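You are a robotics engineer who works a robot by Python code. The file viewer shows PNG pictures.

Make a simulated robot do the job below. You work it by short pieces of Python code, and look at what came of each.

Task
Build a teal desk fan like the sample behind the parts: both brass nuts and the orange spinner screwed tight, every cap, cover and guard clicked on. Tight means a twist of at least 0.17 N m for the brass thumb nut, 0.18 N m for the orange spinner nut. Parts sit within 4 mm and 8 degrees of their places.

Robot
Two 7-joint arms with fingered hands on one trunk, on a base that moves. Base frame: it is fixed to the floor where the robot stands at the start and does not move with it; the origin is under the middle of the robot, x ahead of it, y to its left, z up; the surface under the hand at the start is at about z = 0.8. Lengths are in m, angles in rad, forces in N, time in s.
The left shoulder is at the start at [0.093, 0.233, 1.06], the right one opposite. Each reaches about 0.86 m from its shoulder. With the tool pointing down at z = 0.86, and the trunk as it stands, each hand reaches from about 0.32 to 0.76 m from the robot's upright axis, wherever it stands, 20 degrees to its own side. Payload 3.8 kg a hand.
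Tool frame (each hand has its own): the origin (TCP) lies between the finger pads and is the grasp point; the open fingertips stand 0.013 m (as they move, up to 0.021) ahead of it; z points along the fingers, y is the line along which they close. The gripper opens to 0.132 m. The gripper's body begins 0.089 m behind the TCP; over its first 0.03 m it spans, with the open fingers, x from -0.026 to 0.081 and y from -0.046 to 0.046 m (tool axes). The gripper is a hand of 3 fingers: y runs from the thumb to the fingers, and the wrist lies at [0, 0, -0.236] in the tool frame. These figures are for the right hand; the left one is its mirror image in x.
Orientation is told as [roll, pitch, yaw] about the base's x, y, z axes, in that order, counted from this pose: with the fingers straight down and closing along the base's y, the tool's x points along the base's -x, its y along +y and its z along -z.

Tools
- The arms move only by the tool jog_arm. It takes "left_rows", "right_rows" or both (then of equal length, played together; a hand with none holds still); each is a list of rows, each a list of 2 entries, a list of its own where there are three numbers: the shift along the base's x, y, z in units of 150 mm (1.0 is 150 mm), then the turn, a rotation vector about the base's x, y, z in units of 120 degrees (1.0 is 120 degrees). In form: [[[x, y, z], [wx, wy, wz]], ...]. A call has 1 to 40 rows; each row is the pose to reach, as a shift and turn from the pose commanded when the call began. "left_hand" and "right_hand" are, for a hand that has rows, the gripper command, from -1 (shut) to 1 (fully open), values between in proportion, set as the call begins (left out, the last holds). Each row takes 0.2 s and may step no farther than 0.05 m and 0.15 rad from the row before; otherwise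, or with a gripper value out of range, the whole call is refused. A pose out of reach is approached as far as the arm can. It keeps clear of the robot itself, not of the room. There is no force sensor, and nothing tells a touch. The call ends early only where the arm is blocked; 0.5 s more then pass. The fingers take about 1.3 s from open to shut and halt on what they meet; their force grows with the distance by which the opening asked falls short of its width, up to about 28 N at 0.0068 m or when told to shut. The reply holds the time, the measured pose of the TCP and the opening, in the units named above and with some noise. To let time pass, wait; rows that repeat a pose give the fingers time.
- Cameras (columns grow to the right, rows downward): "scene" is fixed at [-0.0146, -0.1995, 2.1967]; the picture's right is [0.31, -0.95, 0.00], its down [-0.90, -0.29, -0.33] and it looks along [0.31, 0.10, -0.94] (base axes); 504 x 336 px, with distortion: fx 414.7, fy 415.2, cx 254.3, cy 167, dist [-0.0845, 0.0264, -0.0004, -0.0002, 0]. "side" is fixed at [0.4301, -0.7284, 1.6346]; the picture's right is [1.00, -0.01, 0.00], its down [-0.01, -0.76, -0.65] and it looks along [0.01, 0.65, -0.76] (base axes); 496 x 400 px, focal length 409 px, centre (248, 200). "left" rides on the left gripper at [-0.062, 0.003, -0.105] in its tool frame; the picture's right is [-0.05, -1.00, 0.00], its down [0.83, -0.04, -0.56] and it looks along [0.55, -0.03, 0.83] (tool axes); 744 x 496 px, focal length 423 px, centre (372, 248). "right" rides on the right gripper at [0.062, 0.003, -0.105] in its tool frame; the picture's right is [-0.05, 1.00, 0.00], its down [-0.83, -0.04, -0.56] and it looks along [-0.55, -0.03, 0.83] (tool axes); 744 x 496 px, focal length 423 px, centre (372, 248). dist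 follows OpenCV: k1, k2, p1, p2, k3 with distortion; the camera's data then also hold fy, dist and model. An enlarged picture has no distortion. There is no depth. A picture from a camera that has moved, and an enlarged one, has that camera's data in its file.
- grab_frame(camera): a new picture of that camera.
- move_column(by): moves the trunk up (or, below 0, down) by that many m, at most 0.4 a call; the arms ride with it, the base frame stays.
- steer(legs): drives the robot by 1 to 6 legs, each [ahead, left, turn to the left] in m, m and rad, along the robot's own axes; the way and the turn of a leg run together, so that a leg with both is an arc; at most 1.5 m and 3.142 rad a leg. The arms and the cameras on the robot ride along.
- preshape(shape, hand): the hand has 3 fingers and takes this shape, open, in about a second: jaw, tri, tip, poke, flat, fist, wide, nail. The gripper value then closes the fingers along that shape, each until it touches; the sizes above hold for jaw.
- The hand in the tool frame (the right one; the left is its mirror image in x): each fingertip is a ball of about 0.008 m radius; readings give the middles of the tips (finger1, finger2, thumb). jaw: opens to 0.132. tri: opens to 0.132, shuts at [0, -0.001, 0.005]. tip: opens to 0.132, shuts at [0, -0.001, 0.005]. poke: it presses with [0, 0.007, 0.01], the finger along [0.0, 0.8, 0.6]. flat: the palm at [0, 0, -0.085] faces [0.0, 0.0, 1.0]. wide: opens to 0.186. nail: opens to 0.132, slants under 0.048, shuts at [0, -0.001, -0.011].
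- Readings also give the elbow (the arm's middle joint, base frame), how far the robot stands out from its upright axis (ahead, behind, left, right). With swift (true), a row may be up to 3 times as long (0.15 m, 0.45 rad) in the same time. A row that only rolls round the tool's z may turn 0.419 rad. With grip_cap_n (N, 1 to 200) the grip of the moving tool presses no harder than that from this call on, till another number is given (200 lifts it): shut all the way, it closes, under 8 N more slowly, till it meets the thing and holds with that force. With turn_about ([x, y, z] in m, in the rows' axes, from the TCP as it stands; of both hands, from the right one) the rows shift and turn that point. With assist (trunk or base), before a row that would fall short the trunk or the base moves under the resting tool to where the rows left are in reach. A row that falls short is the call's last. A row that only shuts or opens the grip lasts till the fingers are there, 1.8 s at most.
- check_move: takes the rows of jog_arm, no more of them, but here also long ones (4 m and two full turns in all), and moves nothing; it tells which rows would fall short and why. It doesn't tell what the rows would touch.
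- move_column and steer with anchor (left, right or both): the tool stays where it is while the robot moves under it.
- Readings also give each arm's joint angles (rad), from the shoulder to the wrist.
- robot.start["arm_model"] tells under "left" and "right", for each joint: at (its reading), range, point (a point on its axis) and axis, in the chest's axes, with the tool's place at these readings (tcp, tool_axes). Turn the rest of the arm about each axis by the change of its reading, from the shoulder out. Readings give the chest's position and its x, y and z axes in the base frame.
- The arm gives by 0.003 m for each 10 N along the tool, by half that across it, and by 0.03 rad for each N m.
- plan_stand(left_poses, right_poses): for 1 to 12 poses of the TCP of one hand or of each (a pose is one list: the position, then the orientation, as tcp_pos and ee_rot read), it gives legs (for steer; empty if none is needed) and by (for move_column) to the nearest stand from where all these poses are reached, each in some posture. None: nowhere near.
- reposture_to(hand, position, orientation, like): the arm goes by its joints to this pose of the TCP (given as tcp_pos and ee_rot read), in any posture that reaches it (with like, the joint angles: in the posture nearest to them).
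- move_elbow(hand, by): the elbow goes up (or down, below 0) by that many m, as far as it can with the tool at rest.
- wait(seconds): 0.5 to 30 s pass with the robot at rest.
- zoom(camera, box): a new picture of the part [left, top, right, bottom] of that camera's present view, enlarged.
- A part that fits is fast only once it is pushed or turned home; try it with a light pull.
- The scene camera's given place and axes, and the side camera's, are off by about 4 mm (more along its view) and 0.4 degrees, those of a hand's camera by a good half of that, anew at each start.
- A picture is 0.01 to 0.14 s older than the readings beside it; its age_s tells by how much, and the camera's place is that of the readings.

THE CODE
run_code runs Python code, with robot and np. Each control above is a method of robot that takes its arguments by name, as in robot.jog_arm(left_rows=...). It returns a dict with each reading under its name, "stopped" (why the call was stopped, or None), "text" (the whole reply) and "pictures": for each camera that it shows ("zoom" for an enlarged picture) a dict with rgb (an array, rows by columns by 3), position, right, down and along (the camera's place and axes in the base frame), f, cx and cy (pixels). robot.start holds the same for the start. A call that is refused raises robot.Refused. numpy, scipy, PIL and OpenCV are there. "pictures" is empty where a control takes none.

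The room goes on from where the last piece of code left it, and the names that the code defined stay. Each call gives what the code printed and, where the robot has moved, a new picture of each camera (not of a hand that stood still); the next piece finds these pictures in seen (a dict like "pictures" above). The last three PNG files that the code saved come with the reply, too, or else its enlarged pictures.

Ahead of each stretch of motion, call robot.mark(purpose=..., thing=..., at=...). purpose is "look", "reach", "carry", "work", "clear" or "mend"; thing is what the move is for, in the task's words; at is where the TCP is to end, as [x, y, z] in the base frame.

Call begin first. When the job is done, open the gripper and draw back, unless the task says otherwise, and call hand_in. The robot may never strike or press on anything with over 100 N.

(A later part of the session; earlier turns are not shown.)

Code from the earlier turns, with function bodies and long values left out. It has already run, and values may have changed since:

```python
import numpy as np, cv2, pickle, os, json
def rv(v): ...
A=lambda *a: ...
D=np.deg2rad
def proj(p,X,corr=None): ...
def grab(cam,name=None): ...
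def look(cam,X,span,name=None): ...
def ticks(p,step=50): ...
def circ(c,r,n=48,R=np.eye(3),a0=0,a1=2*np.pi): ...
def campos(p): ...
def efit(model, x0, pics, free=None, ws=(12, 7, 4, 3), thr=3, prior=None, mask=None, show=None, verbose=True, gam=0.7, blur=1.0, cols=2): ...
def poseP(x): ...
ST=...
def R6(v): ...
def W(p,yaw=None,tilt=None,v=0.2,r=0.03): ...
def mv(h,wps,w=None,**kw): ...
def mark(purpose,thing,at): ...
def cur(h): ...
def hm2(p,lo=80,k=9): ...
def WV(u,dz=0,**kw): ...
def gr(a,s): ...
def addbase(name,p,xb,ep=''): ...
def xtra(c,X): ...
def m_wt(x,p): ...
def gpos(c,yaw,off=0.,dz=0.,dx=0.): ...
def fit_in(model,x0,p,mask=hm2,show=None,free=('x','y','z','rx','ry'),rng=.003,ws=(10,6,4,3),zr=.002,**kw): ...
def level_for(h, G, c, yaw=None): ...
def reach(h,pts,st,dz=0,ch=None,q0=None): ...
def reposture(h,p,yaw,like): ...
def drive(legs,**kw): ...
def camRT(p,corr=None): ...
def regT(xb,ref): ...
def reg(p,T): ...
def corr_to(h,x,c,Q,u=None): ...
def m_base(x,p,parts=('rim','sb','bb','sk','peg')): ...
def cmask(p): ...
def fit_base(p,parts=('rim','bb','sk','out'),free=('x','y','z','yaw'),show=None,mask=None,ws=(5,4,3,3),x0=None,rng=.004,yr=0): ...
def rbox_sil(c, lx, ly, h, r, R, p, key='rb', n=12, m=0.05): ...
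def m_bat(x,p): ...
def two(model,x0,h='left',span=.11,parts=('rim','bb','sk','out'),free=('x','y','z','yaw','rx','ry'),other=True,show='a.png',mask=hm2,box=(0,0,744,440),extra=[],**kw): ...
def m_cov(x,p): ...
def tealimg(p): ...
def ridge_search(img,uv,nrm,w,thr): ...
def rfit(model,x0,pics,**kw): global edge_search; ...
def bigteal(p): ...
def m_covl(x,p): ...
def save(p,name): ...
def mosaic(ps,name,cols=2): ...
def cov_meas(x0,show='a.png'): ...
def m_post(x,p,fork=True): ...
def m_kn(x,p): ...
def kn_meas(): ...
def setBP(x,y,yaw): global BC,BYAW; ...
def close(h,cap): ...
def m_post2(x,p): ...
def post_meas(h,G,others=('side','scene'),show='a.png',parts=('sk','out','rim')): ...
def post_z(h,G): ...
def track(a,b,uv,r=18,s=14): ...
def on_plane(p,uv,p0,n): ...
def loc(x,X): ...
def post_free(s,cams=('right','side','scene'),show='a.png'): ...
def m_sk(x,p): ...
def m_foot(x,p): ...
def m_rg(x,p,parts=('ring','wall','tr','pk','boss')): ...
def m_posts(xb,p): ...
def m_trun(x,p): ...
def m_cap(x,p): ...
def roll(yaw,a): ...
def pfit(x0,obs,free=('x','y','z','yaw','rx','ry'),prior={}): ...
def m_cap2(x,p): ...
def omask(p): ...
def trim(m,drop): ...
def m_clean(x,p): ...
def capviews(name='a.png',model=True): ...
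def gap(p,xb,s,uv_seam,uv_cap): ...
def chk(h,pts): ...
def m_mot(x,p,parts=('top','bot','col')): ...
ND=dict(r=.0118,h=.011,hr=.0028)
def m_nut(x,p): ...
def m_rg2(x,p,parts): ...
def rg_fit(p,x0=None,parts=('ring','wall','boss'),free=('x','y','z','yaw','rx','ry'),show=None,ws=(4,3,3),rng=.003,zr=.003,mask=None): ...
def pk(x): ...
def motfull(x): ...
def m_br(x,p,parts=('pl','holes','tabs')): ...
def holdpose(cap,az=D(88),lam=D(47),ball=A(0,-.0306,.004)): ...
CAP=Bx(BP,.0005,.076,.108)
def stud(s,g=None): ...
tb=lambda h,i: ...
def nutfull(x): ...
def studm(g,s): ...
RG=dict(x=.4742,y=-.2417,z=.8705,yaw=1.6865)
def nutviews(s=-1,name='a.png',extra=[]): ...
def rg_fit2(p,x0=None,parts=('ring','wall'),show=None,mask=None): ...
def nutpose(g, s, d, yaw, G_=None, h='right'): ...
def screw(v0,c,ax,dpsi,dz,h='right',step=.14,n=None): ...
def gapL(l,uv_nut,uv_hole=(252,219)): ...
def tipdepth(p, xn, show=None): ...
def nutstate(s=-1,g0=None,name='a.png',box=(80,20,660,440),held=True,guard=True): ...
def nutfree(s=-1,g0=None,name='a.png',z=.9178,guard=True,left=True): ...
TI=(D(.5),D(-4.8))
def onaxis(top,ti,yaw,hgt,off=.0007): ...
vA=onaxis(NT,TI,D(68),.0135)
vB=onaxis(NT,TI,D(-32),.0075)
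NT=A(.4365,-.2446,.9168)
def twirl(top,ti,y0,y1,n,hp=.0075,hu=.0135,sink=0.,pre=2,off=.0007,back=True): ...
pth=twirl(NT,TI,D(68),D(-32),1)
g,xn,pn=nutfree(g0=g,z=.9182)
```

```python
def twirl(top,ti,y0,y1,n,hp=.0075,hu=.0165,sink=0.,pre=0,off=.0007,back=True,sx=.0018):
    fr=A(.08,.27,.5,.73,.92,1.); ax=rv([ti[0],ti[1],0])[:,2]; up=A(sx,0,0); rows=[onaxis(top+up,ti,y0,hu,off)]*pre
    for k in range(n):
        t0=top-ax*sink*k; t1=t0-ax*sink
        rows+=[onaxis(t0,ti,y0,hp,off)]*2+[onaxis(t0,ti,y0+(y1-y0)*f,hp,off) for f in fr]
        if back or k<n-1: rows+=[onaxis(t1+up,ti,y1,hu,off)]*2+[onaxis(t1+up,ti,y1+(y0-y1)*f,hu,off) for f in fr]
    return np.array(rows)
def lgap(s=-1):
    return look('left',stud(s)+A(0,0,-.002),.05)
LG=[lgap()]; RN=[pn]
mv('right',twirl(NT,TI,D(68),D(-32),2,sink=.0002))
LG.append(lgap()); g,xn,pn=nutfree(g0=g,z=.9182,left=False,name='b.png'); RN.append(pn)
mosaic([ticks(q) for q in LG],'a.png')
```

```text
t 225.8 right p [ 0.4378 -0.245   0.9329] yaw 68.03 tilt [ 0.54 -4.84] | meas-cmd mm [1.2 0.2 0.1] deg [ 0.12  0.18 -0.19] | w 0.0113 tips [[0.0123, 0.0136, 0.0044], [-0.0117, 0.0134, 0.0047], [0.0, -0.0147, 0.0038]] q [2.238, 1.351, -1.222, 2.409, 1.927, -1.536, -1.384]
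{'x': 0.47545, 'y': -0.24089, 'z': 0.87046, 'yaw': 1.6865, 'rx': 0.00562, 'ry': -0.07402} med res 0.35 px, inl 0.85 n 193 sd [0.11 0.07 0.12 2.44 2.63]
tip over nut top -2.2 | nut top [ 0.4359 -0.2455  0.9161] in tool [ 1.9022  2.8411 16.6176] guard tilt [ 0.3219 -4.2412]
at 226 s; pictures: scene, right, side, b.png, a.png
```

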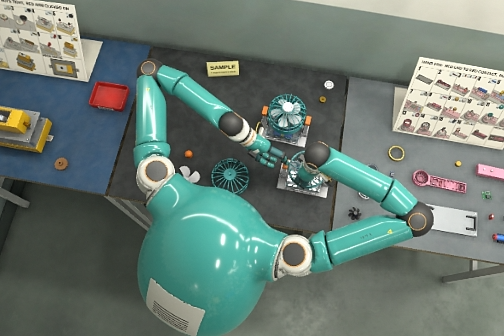

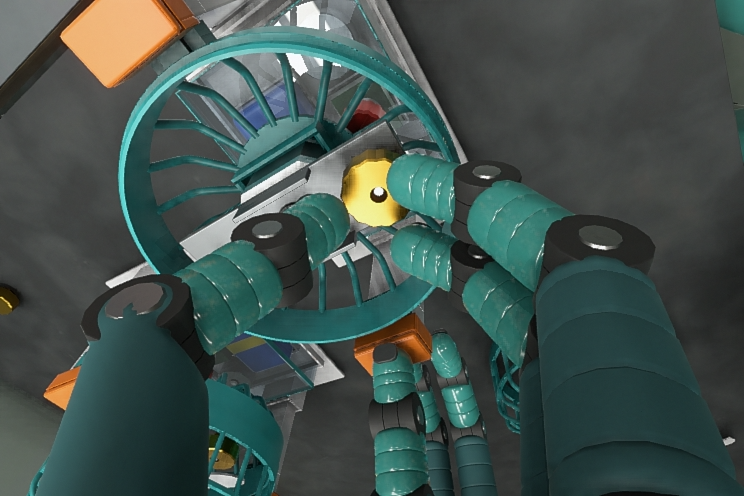

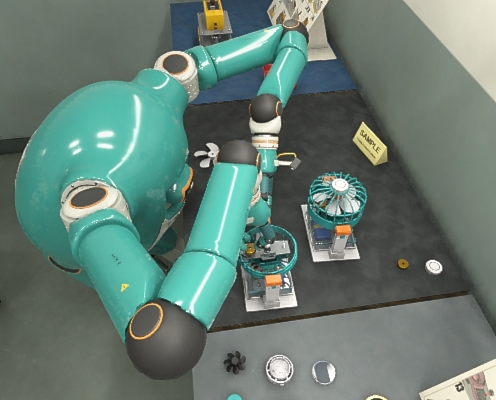

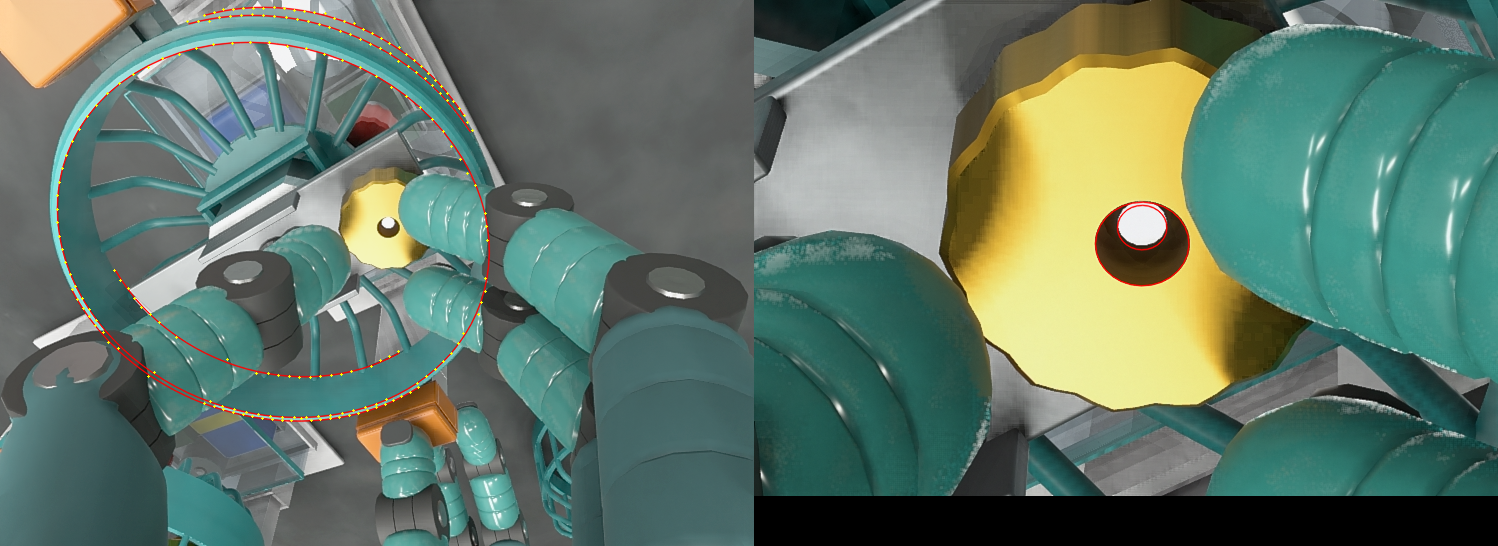

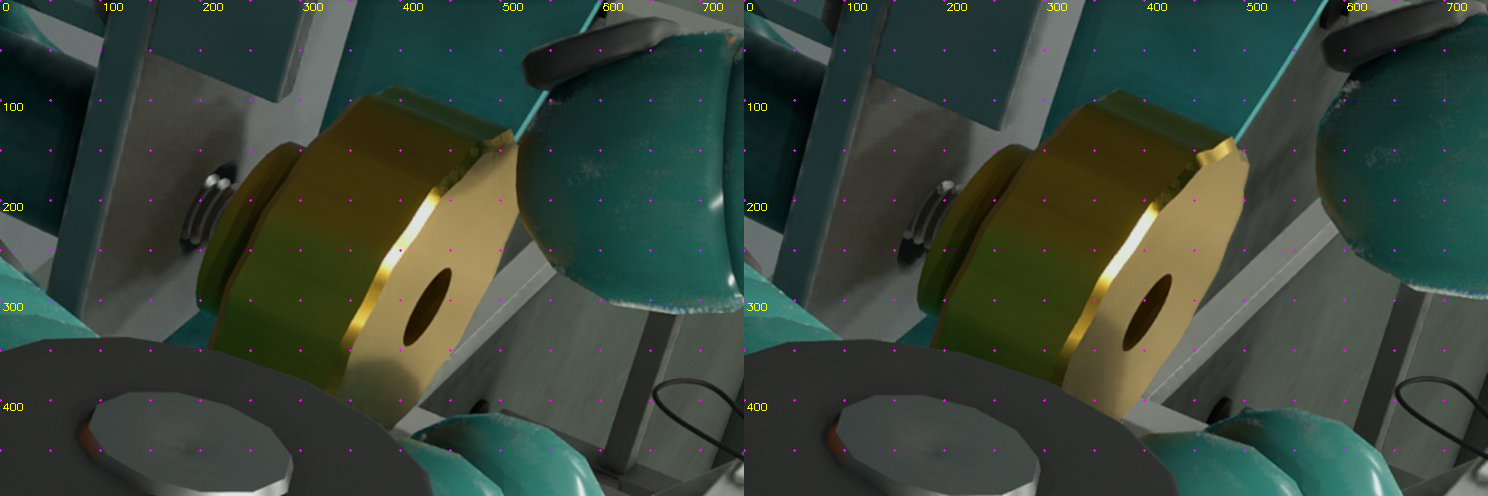

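```python
def knurl(p,xn):
    # phase of the 14 ridges (deg, counter-clockwise from the base's x)
    R=rv([xn['rx'],xn['ry'],0]); top=poseP(xn)+R[:,2]*ND['h']; an=np.radians(np.arange(0,360,1.5)); rr=np.arange(.0100,.0128,.00005)
    Pn=top+(rr[None,:,None]*np.stack([np.cos(an),np.sin(an),0*an],1)[:,None,:])@R.T; uv=(proj(p,Pn)-.5).astype(np.float32)
    img=cv2.GaussianBlur(p['rgb'].astype(np.float32),(0,0),.8); v=cv2.remap(img,uv[...,0],uv[...,1],cv2.INTER_LINEAR)
    mk=cv2.remap(hm2(p,k=15).astype(np.float32),uv[...,0],uv[...,1],cv2.INTER_NEAREST).max(1)==0
    gq=v[:,:-4,:2].sum(2)-v[:,4:,:2].sum(2); k=np.argmax(gq,1); re=rr[k+2]; ok=mk&(gq.max(1)>40)&(abs(re-np.median(re))<.0008)
    best=None
    for N in (14,):
        M=np.c_[np.ones(ok.sum()),np.cos(an[ok]),np.sin(an[ok]),np.cos(N*an[ok]),np.sin(N*an[ok])]; c=np.linalg.lstsq(M,re[ok],rcond=None)[0]
        best=(round(np.degrees(np.arctan2(c[4],c[3]))/N%(360/N),1),round(np.hypot(c[3],c[4])*1000,2),int(ok.sum()))
    return best
print('phase now',knurl(pn,xn))
hp=.0055; vs_=[onaxis(NT,TI,D(y),hp) for y in (68,55,45,25,5,-12,-22)]
mv('right',np.array([vs_[0],vs_[0]]),contact='right'); g,xn,pn=nutfree(g0=g,z=.9182,left=False,name='a.png'); print('phase',knurl(pn,xn)); o=[pn]
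mv('right',np.array(vs_[1:2]),contact='right'); g,xn,pn=nutfree(g0=g,z=.9182,left=False,name='a.png'); print('phase',knurl(pn,xn)); o+=[pn]
mv('right',np.array(vs_[2:]),contact='right'); g,xn,pn=nutfree(g0=g,z=.9182,left=False,name='a.png'); print('phase',knurl(pn,xn)); o+=[pn,lgap()]
mosaic(o,'a.png')
```

```text
phase now (np.float64(6.0), np.float64(0.17), 87)
t 226.7 right p [ 0.4352 -0.2448  0.9243] yaw 67.92 tilt [ 0.8 -4.9] | meas-cmd mm [-1.5  0.1  1.9] deg [-0.08  0.3  -0.1 ] | w 0.0114 tips [[0.0118, 0.014, 0.0046], [-0.0117, 0.0134, 0.0047], [0.0, -0.0147, 0.0038]] q [2.218, 1.353, -1.229, 2.428, 1.904, -1.522, -1.37]
{'x': 0.47881, 'y': -0.23955, 'z': 0.87151, 'yaw': 1.6865, 'rx': 0.0214, 'ry': -0.19755} med res 0.36 px, inl 0.93 n 189 sd [0.12 0.08 0.12 2.78 2.9 ]
tip over nut top -3.0 | nut top [ 0.4335 -0.2455  0.9132] in tool [ 1.7975  2.1263 10.8558] guard tilt [  1.2264 -11.3189]
phase (np.float64(6.7), np.float64(0.19), 59)
t 231.0 right p [ 0.4345 -0.2453  0.9243] yaw 54.97 tilt [ 0.36 -4.57] | meas-cmd mm [-2.1 -0.2  2. ] deg [-0.03 -0.14  0.23] | w 0.0108 tips [[0.0125, 0.0121, 0.0051], [-0.0117, 0.0134, 0.0047], [0.0, -0.0147, 0.0038]] q [2.227, 1.347, -1.241, 2.423, 1.908, -1.525, -1.145]
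{'x': 0.47718, 'y': -0.23956, 'z': 0.87226, 'yaw': 1.6865, 'rx': 0.02477, 'ry': -0.20566} med res 0.46 px, inl 0.88 n 192 sd [0.13 0.08 0.13 3.25 3.02]
tip over nut top -2.4 | nut top [ 0.4343 -0.2451  0.9138] in tool [ 0.5027  0.9606 10.4698] guard tilt [  1.419  -11.7835]
phase (np.float64(3.0), np.float64(0.16), 90)
t 236.2 right p [ 0.4351 -0.2447  0.9233] yaw -22.05 tilt [ 0.41 -4.67] | meas-cmd mm [-0.7  0.6  1. ] deg [-0.05 -0.09  0.13] | w 0.0117 tips [[0.0125, 0.0121, 0.0051], [-0.0117, 0.0134, 0.0047], [0.0, -0.0147, 0.0038]] q [2.344, 1.368, -1.374, 2.428, 1.922, -1.463, 0.178]
{'x': 0.47737, 'y': -0.24008, 'z': 0.871, 'yaw': 1.6865, 'rx': 0.01371, 'ry': -0.15366} med res 0.42 px, inl 0.90 n 181 sd [0.15 0.09 0.16 3.28 2.73]
tip over nut top -1.9 | nut top [ 0.4334 -0.2441  0.9141] in tool [ 2.4086 -0.4249  8.9695] guard tilt [ 0.7856 -8.8042]
phase (np.float64(10.4), np.float64(0.22), 114)
at 237 s; pictures: scene, right, side, a.png
```

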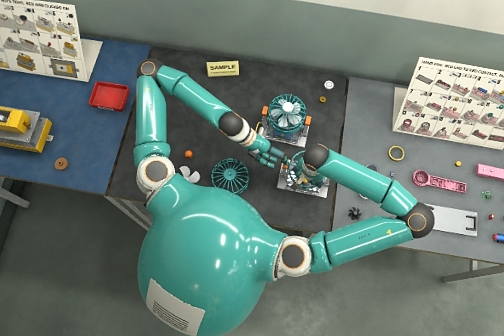

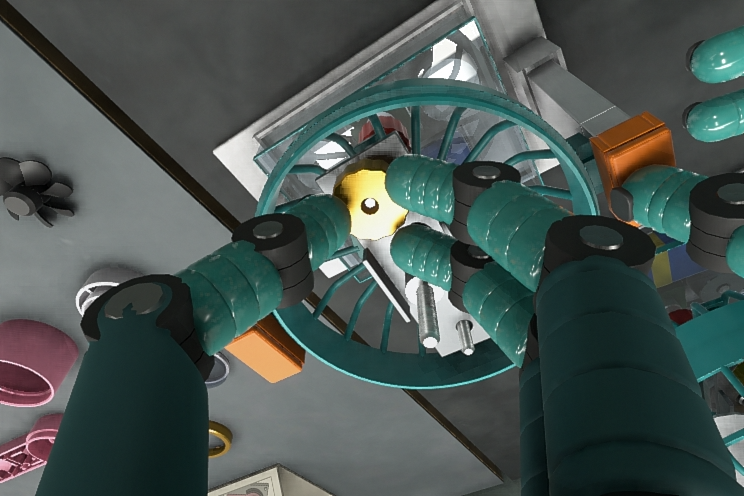

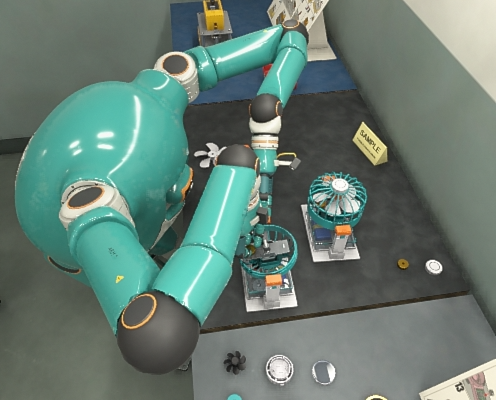

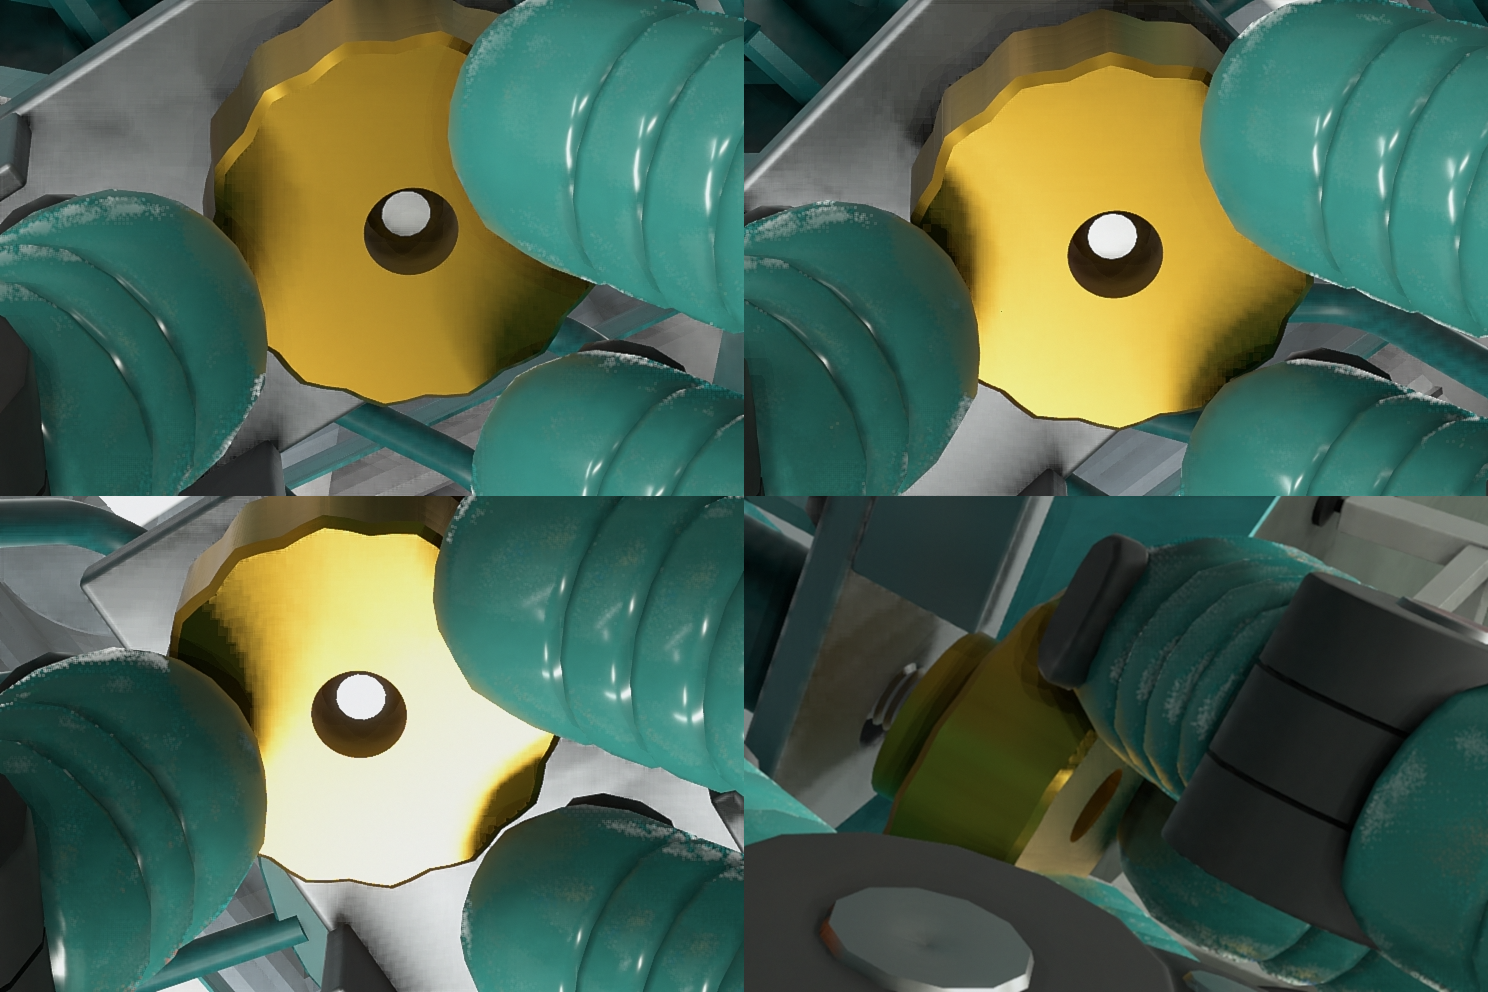

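```python
TI=(D(.4),D(-2.5)); NT=A(.4360,-.2452,.9162)
def ret(top,ti,y1,y0,hg,lift=.0035,off=0.,first=None):
    fr=A(.0,.12,.40,.70,.93,1.); dz=A(.8,1,1,1,.6,0)*lift
    return np.array([onaxis(top,ti,y1+(y0-y1)*f,hg+z,off) for f,z in zip(fr,dz)])
pth=ret(NT,TI,D(-22),D(55),.009,lift=.004); pth=np.vstack([onaxis(NT,(D(.4),D(-4)),D(-22),.013,0),pth])
mv('right',pth,.0245,swift=True); ST['con']['right']=False
g,xn,pn=nutfree(g0=dict(g,ry=-.07),z=.9180); print('phase',knurl(pn,xn)); LG.append(lgap())
```

```text
t 238.6 right p [ 0.4357 -0.2457  0.9251] yaw 54.99 tilt [ 0.3  -2.57] | meas-cmd mm [ 0.1 -0.8 -0.2] deg [-0.02 -0.18 -0.13] | w 0.0255 tips [[0.0125, 0.0205, 0.0043], [-0.0127, 0.0196, 0.0043], [0.0006, -0.0221, 0.0035]] q [2.231, 1.337, -1.241, 2.395, 1.939, -1.545, -1.162]
{'x': 0.4764, 'y': -0.24101, 'z': 0.87085, 'yaw': 1.6865, 'rx': 0.00886, 'ry': -0.07604} med res 0.31 px, inl 0.86 n 203 sd [0.1  0.07 0.11 2.27 2.18]
tip over nut top -2.0 | nut top [ 0.4374 -0.2451  0.9143] in tool [-1.141  -0.6775 10.8168] guard tilt [ 0.5074 -4.3569]
phase (np.float64(10.2), np.float64(0.23), 205)
at 239 s; pictures: scene, right, side, a.png
```

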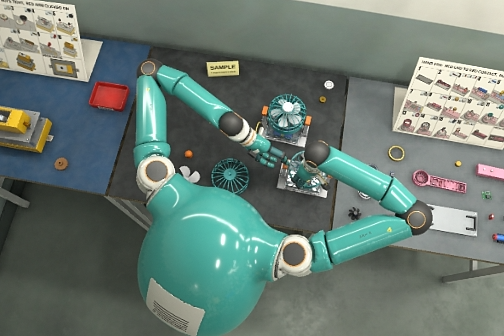

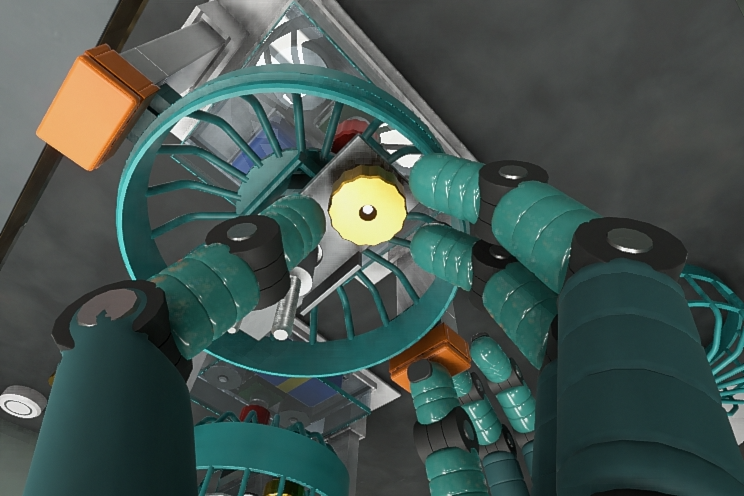

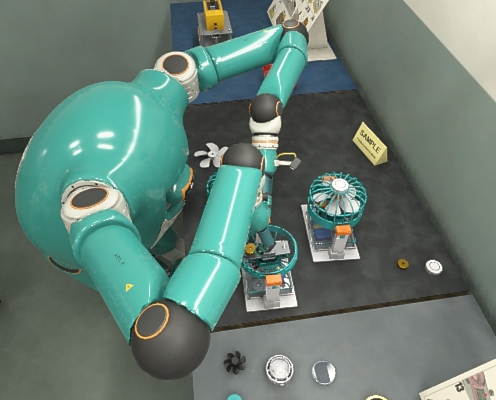

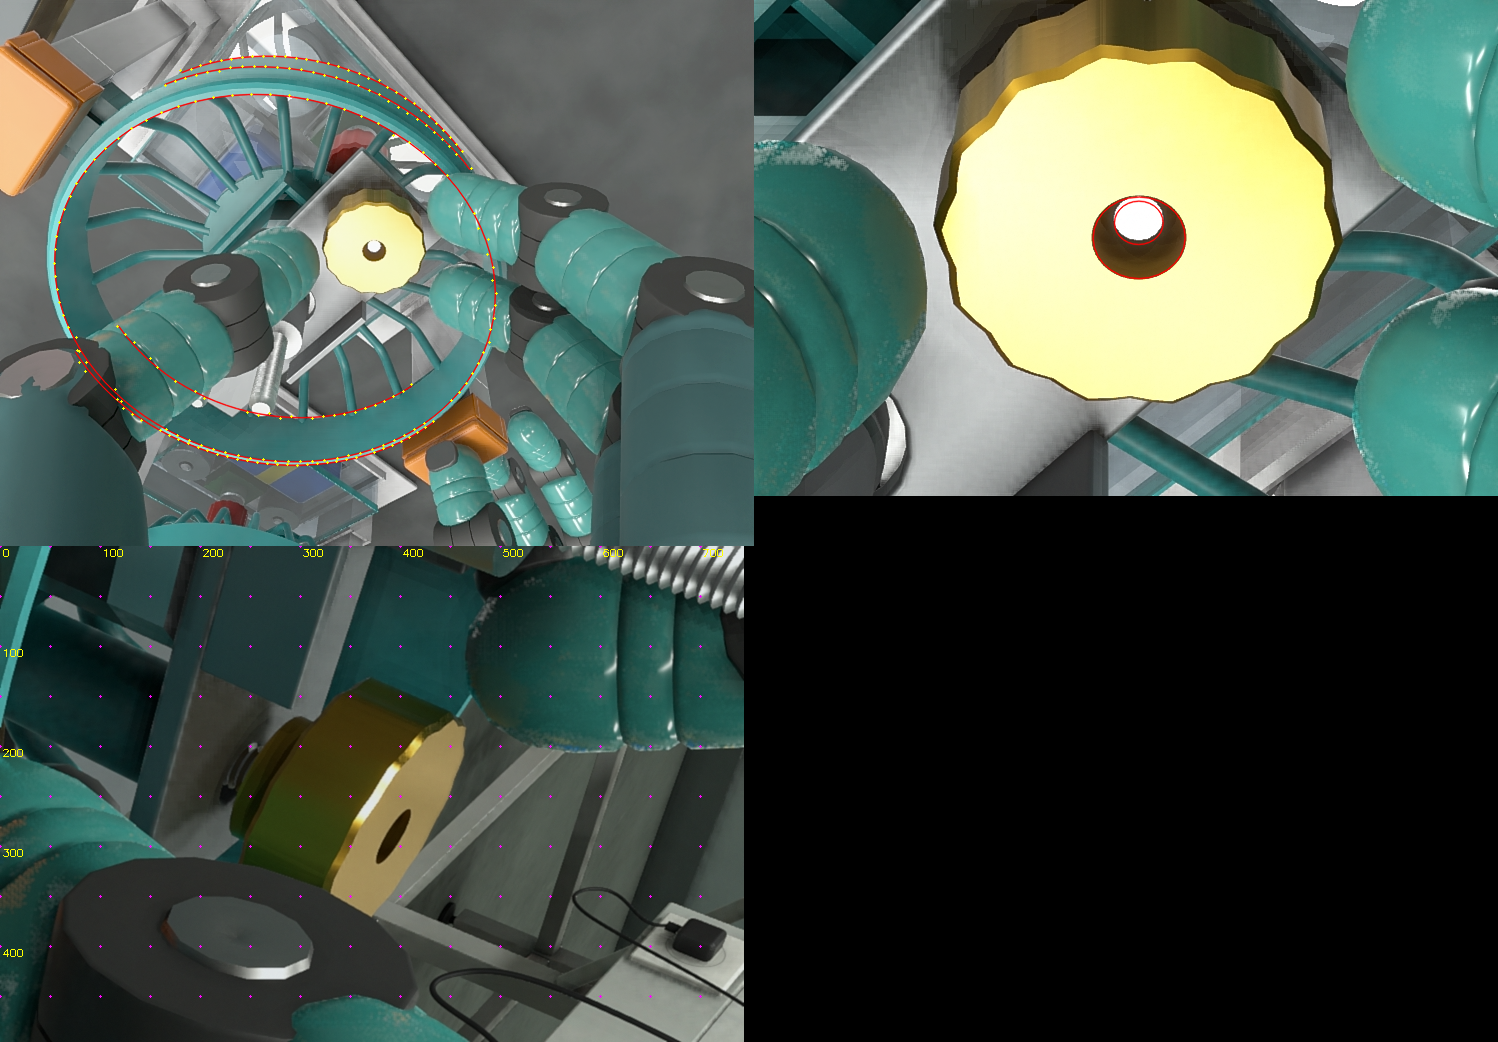

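```python
def tipd(p,xn,g):
    R=rv([g['rx'],g['ry'],0]); top=poseP(xn)+R[:,2]*ND['h']; d0=tipdepth(p,xn)/1000
    a_=np.arctan2(*(R.T@(campos(p)-top))[[1,0]])
    x=efit(lambda x,p:[circ(top+R@A(x['u'],x['v'],0),x['r'],30,R,a_+.9,a_+2*np.pi-.9)],dict(u=0,v=0,r=.0028),[p],ws=(4,3),verbose=False,gam=1); top=top+R@A(x['u'],x['v'],0)
    y=efit(lambda x,p:[circ(top+R[:,2]*x['d'],x['r'],30,R,a_+1.0,a_+2*np.pi-1.0)],dict(d=d0-.0002,r=.00145),[p],ws=(5,3,3),verbose=False,gam=1,prior=dict(r=.0001))
    return round(y['d']*1000,2),round(y['r']*1000,2)
print('before',tipd(pn,xn,g))
NT=A(.4362,-.2452,.9156); HG=.0040
def turn(top,ti,y0,y1,hg,off=0.,dw=2):
    fr=[0]*dw+[.1,.34,.62,.87,1.]; return np.array([onaxis(top,ti,y0+(y1-y0)*f,hg,off) for f in fr])
mv('right',np.array([onaxis(NT,TI,D(52),HG,0)]*1))
mv('right',turn(NT,TI,D(52),D(-33),HG),.011,grip_cap_n=14,contact='right')
g,xn,pn=nutfree(g0=g,z=.9175,name='b.png'); print('phase',knurl(pn,xn),tipd(pn,xn,g))
```

```text
before (np.float64(-2.56), np.float64(1.51))
t 239.1 right p [ 0.4362 -0.2449  0.9199] yaw 51.99 tilt [ 0.42 -2.53] | meas-cmd mm [0.9 1.6 1.3] deg [-0.03  0.07 -0.14] | w 0.0254 tips [[0.0125, 0.0205, 0.0043], [-0.0127, 0.0196, 0.0043], [0.0001, -0.0213, 0.0035]] q [2.222, 1.339, -1.248, 2.4, 1.927, -1.531, -1.11]
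t 241.6 right p [ 0.436 -0.245  0.92 ] yaw -33.32 tilt [ 0.38 -2.63] | meas-cmd mm [-0.   0.2  0.4] deg [-0.32 -0.02 -0.13] | w 0.0192 tips [[0.0122, 0.0144, 0.0037], [-0.0115, 0.0137, 0.0038], [0.0002, -0.0182, 0.0034]] q [2.34, 1.354, -1.395, 2.403, 1.939, -1.463, 0.358]
{'x': 0.47712, 'y': -0.24112, 'z': 0.87141, 'yaw': 1.6865, 'rx': 0.00518, 'ry': -0.10769} med res 0.36 px, inl 0.92 n 169 sd [0.12 0.1  0.15 3.38 2.45]
tip over nut top -2.0 | nut top [ 0.4364 -0.2452  0.9143] in tool [-0.2296 -0.14    5.6302] guard tilt [ 0.2967 -6.1704]
phase (np.float64(3.9), np.float64(0.2), 127) (np.float64(-2.38), np.float64(1.5))
at 242 s; pictures: scene, right, side, b.png
```

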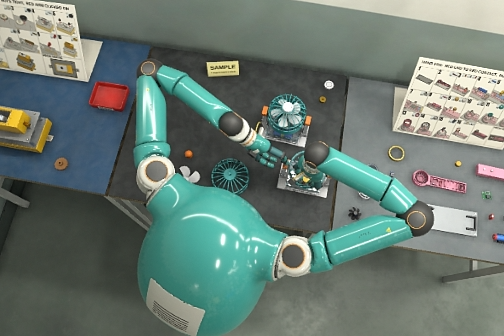

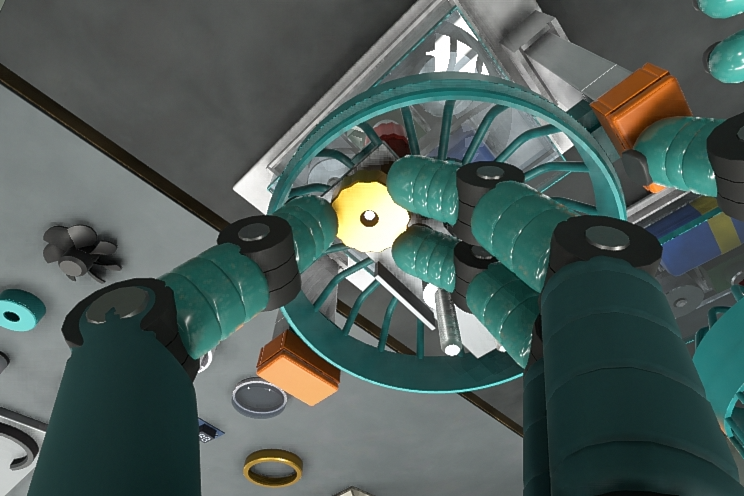

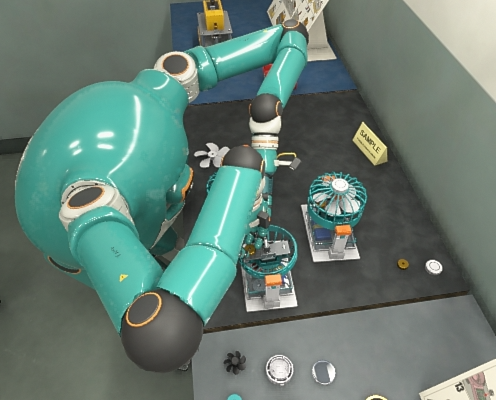

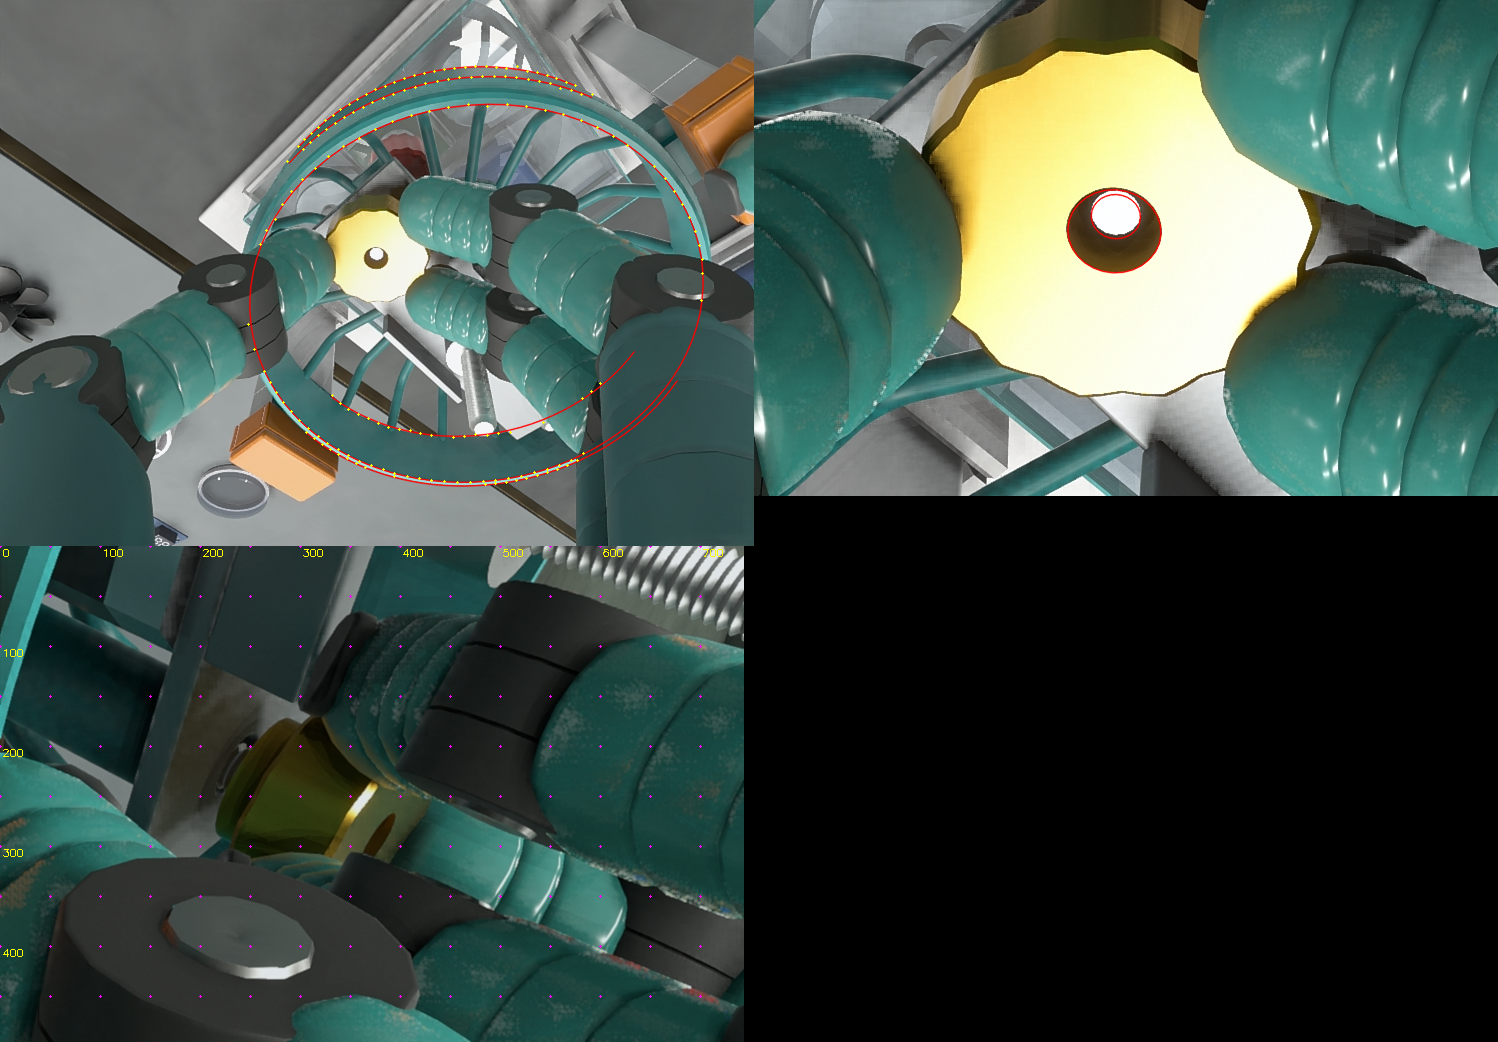

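```python
import inspect
import dis,types
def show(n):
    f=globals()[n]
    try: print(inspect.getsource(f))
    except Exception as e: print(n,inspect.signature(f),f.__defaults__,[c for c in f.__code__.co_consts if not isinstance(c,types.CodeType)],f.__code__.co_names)
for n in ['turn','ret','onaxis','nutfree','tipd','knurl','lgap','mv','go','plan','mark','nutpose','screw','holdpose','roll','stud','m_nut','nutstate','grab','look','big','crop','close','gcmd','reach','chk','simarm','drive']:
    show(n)
print(ND,NT,TI,HG,RG,CAP)
```

```text
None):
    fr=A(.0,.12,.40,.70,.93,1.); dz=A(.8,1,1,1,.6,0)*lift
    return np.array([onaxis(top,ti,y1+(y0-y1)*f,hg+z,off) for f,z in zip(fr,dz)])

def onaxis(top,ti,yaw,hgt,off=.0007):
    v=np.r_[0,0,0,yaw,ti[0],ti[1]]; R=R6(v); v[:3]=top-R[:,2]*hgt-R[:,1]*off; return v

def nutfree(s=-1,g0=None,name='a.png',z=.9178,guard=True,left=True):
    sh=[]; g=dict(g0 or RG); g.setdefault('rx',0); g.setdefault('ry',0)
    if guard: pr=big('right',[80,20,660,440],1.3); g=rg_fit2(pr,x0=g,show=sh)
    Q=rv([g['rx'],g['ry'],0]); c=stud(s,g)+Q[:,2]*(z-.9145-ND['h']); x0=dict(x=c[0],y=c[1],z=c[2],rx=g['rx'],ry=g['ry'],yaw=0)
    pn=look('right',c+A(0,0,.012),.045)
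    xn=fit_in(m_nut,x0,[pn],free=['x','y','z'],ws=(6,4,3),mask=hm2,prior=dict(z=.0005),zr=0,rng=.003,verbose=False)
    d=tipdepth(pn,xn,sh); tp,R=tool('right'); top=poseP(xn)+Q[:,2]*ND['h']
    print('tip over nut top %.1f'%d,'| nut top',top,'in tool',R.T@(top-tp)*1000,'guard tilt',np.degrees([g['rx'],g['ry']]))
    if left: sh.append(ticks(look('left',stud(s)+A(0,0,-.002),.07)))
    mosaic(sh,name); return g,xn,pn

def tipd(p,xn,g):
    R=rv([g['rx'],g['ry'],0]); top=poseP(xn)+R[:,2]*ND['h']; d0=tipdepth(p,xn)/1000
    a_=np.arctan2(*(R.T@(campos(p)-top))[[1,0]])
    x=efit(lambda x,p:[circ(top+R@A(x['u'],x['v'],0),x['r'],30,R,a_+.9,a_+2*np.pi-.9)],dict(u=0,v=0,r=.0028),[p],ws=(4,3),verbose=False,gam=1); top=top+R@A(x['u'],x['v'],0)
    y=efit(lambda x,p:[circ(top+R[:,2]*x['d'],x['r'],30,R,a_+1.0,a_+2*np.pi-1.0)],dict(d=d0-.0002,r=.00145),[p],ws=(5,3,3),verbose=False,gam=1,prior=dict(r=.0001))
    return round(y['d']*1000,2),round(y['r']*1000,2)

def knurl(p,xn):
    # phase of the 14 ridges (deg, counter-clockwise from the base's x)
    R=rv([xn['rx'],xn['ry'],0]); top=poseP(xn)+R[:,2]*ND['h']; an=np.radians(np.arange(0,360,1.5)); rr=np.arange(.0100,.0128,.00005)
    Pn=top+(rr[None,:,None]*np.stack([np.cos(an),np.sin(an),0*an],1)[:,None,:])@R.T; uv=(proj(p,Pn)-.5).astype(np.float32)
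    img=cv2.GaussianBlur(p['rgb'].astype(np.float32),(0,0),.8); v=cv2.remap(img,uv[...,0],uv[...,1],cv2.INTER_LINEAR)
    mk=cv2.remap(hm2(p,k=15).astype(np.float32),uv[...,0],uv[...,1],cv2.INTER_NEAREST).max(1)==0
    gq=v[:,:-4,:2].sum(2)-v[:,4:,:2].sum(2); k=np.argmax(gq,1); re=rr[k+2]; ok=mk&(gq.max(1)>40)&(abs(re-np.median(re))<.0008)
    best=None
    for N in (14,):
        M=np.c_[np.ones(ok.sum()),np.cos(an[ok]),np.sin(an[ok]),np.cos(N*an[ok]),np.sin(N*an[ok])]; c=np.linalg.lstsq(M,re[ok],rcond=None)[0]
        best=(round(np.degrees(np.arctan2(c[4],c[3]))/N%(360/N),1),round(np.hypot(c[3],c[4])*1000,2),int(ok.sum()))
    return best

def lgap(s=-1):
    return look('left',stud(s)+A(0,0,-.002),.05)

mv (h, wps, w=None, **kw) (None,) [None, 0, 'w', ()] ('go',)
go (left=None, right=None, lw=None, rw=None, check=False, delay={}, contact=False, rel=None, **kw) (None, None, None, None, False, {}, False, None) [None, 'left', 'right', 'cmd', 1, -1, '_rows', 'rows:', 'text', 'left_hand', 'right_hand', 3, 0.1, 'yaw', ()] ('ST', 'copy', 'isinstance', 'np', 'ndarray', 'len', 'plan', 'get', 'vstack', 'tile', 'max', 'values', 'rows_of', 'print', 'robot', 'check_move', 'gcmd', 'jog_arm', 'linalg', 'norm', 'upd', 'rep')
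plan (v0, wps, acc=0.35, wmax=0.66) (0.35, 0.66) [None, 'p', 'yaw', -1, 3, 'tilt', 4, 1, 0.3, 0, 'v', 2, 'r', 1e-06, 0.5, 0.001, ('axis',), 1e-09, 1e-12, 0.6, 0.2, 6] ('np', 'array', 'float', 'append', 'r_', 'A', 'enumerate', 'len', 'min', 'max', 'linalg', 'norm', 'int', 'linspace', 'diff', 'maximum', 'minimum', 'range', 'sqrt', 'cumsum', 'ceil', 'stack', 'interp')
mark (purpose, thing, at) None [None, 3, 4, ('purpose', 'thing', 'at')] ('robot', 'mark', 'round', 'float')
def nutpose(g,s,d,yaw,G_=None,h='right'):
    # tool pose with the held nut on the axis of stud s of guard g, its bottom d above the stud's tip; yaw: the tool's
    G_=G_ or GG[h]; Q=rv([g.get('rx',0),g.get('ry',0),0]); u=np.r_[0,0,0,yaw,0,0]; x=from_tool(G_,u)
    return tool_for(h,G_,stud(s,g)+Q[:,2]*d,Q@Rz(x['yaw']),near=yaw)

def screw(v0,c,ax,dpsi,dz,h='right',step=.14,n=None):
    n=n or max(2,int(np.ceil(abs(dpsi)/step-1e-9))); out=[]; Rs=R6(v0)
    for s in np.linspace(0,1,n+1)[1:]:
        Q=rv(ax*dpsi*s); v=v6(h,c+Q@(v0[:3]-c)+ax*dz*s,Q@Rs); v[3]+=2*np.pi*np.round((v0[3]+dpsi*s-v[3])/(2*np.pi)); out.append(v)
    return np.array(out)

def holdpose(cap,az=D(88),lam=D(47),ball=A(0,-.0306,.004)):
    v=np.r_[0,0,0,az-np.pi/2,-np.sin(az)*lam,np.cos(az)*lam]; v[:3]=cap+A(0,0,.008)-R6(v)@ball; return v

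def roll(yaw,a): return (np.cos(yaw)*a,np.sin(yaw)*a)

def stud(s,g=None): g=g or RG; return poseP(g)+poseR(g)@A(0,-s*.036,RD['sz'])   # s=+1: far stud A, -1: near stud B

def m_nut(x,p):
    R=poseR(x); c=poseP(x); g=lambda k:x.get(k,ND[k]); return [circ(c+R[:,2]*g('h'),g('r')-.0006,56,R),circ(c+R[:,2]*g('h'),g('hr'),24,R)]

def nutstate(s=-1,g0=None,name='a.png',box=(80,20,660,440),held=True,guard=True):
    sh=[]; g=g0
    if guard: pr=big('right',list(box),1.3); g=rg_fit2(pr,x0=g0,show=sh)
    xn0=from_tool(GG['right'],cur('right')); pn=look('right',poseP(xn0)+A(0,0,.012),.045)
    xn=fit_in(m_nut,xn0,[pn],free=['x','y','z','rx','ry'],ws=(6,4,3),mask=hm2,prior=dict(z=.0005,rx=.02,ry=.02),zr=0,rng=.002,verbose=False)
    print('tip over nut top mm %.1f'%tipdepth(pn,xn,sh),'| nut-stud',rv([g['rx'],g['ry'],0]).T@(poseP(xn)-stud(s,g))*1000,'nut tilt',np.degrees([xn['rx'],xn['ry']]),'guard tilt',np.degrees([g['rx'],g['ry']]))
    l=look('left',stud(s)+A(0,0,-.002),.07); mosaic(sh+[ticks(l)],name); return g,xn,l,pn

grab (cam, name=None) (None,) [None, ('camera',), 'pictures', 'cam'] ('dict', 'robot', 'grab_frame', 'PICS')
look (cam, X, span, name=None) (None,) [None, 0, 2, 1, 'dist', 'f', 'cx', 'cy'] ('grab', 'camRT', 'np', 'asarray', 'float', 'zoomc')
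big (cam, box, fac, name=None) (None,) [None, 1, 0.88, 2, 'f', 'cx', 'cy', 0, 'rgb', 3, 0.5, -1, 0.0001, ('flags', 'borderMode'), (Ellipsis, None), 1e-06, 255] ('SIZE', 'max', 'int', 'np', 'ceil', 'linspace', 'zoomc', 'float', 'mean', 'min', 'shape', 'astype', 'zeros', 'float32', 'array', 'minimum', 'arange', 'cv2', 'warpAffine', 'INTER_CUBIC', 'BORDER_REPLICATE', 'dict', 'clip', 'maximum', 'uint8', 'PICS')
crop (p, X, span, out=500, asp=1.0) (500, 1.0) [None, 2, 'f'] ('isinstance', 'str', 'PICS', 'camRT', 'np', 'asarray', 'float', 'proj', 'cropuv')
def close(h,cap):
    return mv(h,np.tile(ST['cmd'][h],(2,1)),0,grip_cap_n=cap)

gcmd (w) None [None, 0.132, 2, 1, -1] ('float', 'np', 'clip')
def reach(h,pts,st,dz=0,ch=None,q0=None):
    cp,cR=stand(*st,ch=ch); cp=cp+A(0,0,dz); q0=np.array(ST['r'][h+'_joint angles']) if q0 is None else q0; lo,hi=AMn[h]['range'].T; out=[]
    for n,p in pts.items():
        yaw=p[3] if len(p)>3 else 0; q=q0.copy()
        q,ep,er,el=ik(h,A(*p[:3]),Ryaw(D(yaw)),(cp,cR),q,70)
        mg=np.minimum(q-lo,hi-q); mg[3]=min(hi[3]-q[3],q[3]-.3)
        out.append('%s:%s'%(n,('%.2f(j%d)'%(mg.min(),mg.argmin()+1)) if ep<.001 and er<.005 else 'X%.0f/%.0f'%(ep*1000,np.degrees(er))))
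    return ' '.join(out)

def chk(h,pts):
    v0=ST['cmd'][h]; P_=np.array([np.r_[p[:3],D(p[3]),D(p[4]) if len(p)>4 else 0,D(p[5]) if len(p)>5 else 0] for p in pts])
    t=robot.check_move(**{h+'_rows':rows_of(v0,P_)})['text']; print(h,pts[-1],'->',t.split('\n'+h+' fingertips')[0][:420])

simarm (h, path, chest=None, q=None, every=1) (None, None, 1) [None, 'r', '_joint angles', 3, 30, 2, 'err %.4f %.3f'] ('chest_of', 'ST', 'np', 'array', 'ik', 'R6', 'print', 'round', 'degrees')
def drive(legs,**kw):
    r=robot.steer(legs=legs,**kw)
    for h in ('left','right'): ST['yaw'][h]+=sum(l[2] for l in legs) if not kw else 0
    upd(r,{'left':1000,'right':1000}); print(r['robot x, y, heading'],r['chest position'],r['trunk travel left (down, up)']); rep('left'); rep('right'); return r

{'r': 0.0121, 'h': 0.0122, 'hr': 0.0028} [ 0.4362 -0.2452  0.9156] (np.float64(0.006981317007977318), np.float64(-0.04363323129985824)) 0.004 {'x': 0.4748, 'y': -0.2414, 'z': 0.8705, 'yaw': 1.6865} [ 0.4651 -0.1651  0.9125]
at 242 s; pictures: none, as the robot has not moved
```

```python
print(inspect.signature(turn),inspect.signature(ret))
print(np.round(turn(NT,TI,D(52),D(-33),HG),4)); print(np.round(ret(NT,TI,D(-33),D(52),HG),4))
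print(ST['cmd'],cur('right'))
mosaic([grab('right'),grab('left'),grab('side'),lgap()],'a.png')
```

```text
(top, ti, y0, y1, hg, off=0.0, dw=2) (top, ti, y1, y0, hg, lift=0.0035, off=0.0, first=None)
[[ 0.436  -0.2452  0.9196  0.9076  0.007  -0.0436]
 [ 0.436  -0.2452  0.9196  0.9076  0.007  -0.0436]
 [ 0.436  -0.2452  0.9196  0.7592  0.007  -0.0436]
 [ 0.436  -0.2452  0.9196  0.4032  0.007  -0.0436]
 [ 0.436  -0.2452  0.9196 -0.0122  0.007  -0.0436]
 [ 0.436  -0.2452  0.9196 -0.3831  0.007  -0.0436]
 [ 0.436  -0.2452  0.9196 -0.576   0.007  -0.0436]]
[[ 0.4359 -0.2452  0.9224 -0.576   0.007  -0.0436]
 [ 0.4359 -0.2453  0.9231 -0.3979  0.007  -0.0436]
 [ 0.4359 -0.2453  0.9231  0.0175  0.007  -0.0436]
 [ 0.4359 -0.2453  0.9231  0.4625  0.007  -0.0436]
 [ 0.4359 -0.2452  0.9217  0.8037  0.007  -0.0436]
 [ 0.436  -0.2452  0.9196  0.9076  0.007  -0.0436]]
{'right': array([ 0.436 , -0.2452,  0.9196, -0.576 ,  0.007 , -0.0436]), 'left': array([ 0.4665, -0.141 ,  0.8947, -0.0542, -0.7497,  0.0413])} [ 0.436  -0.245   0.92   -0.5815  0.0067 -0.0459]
at 242 s; pictures: a.png
```

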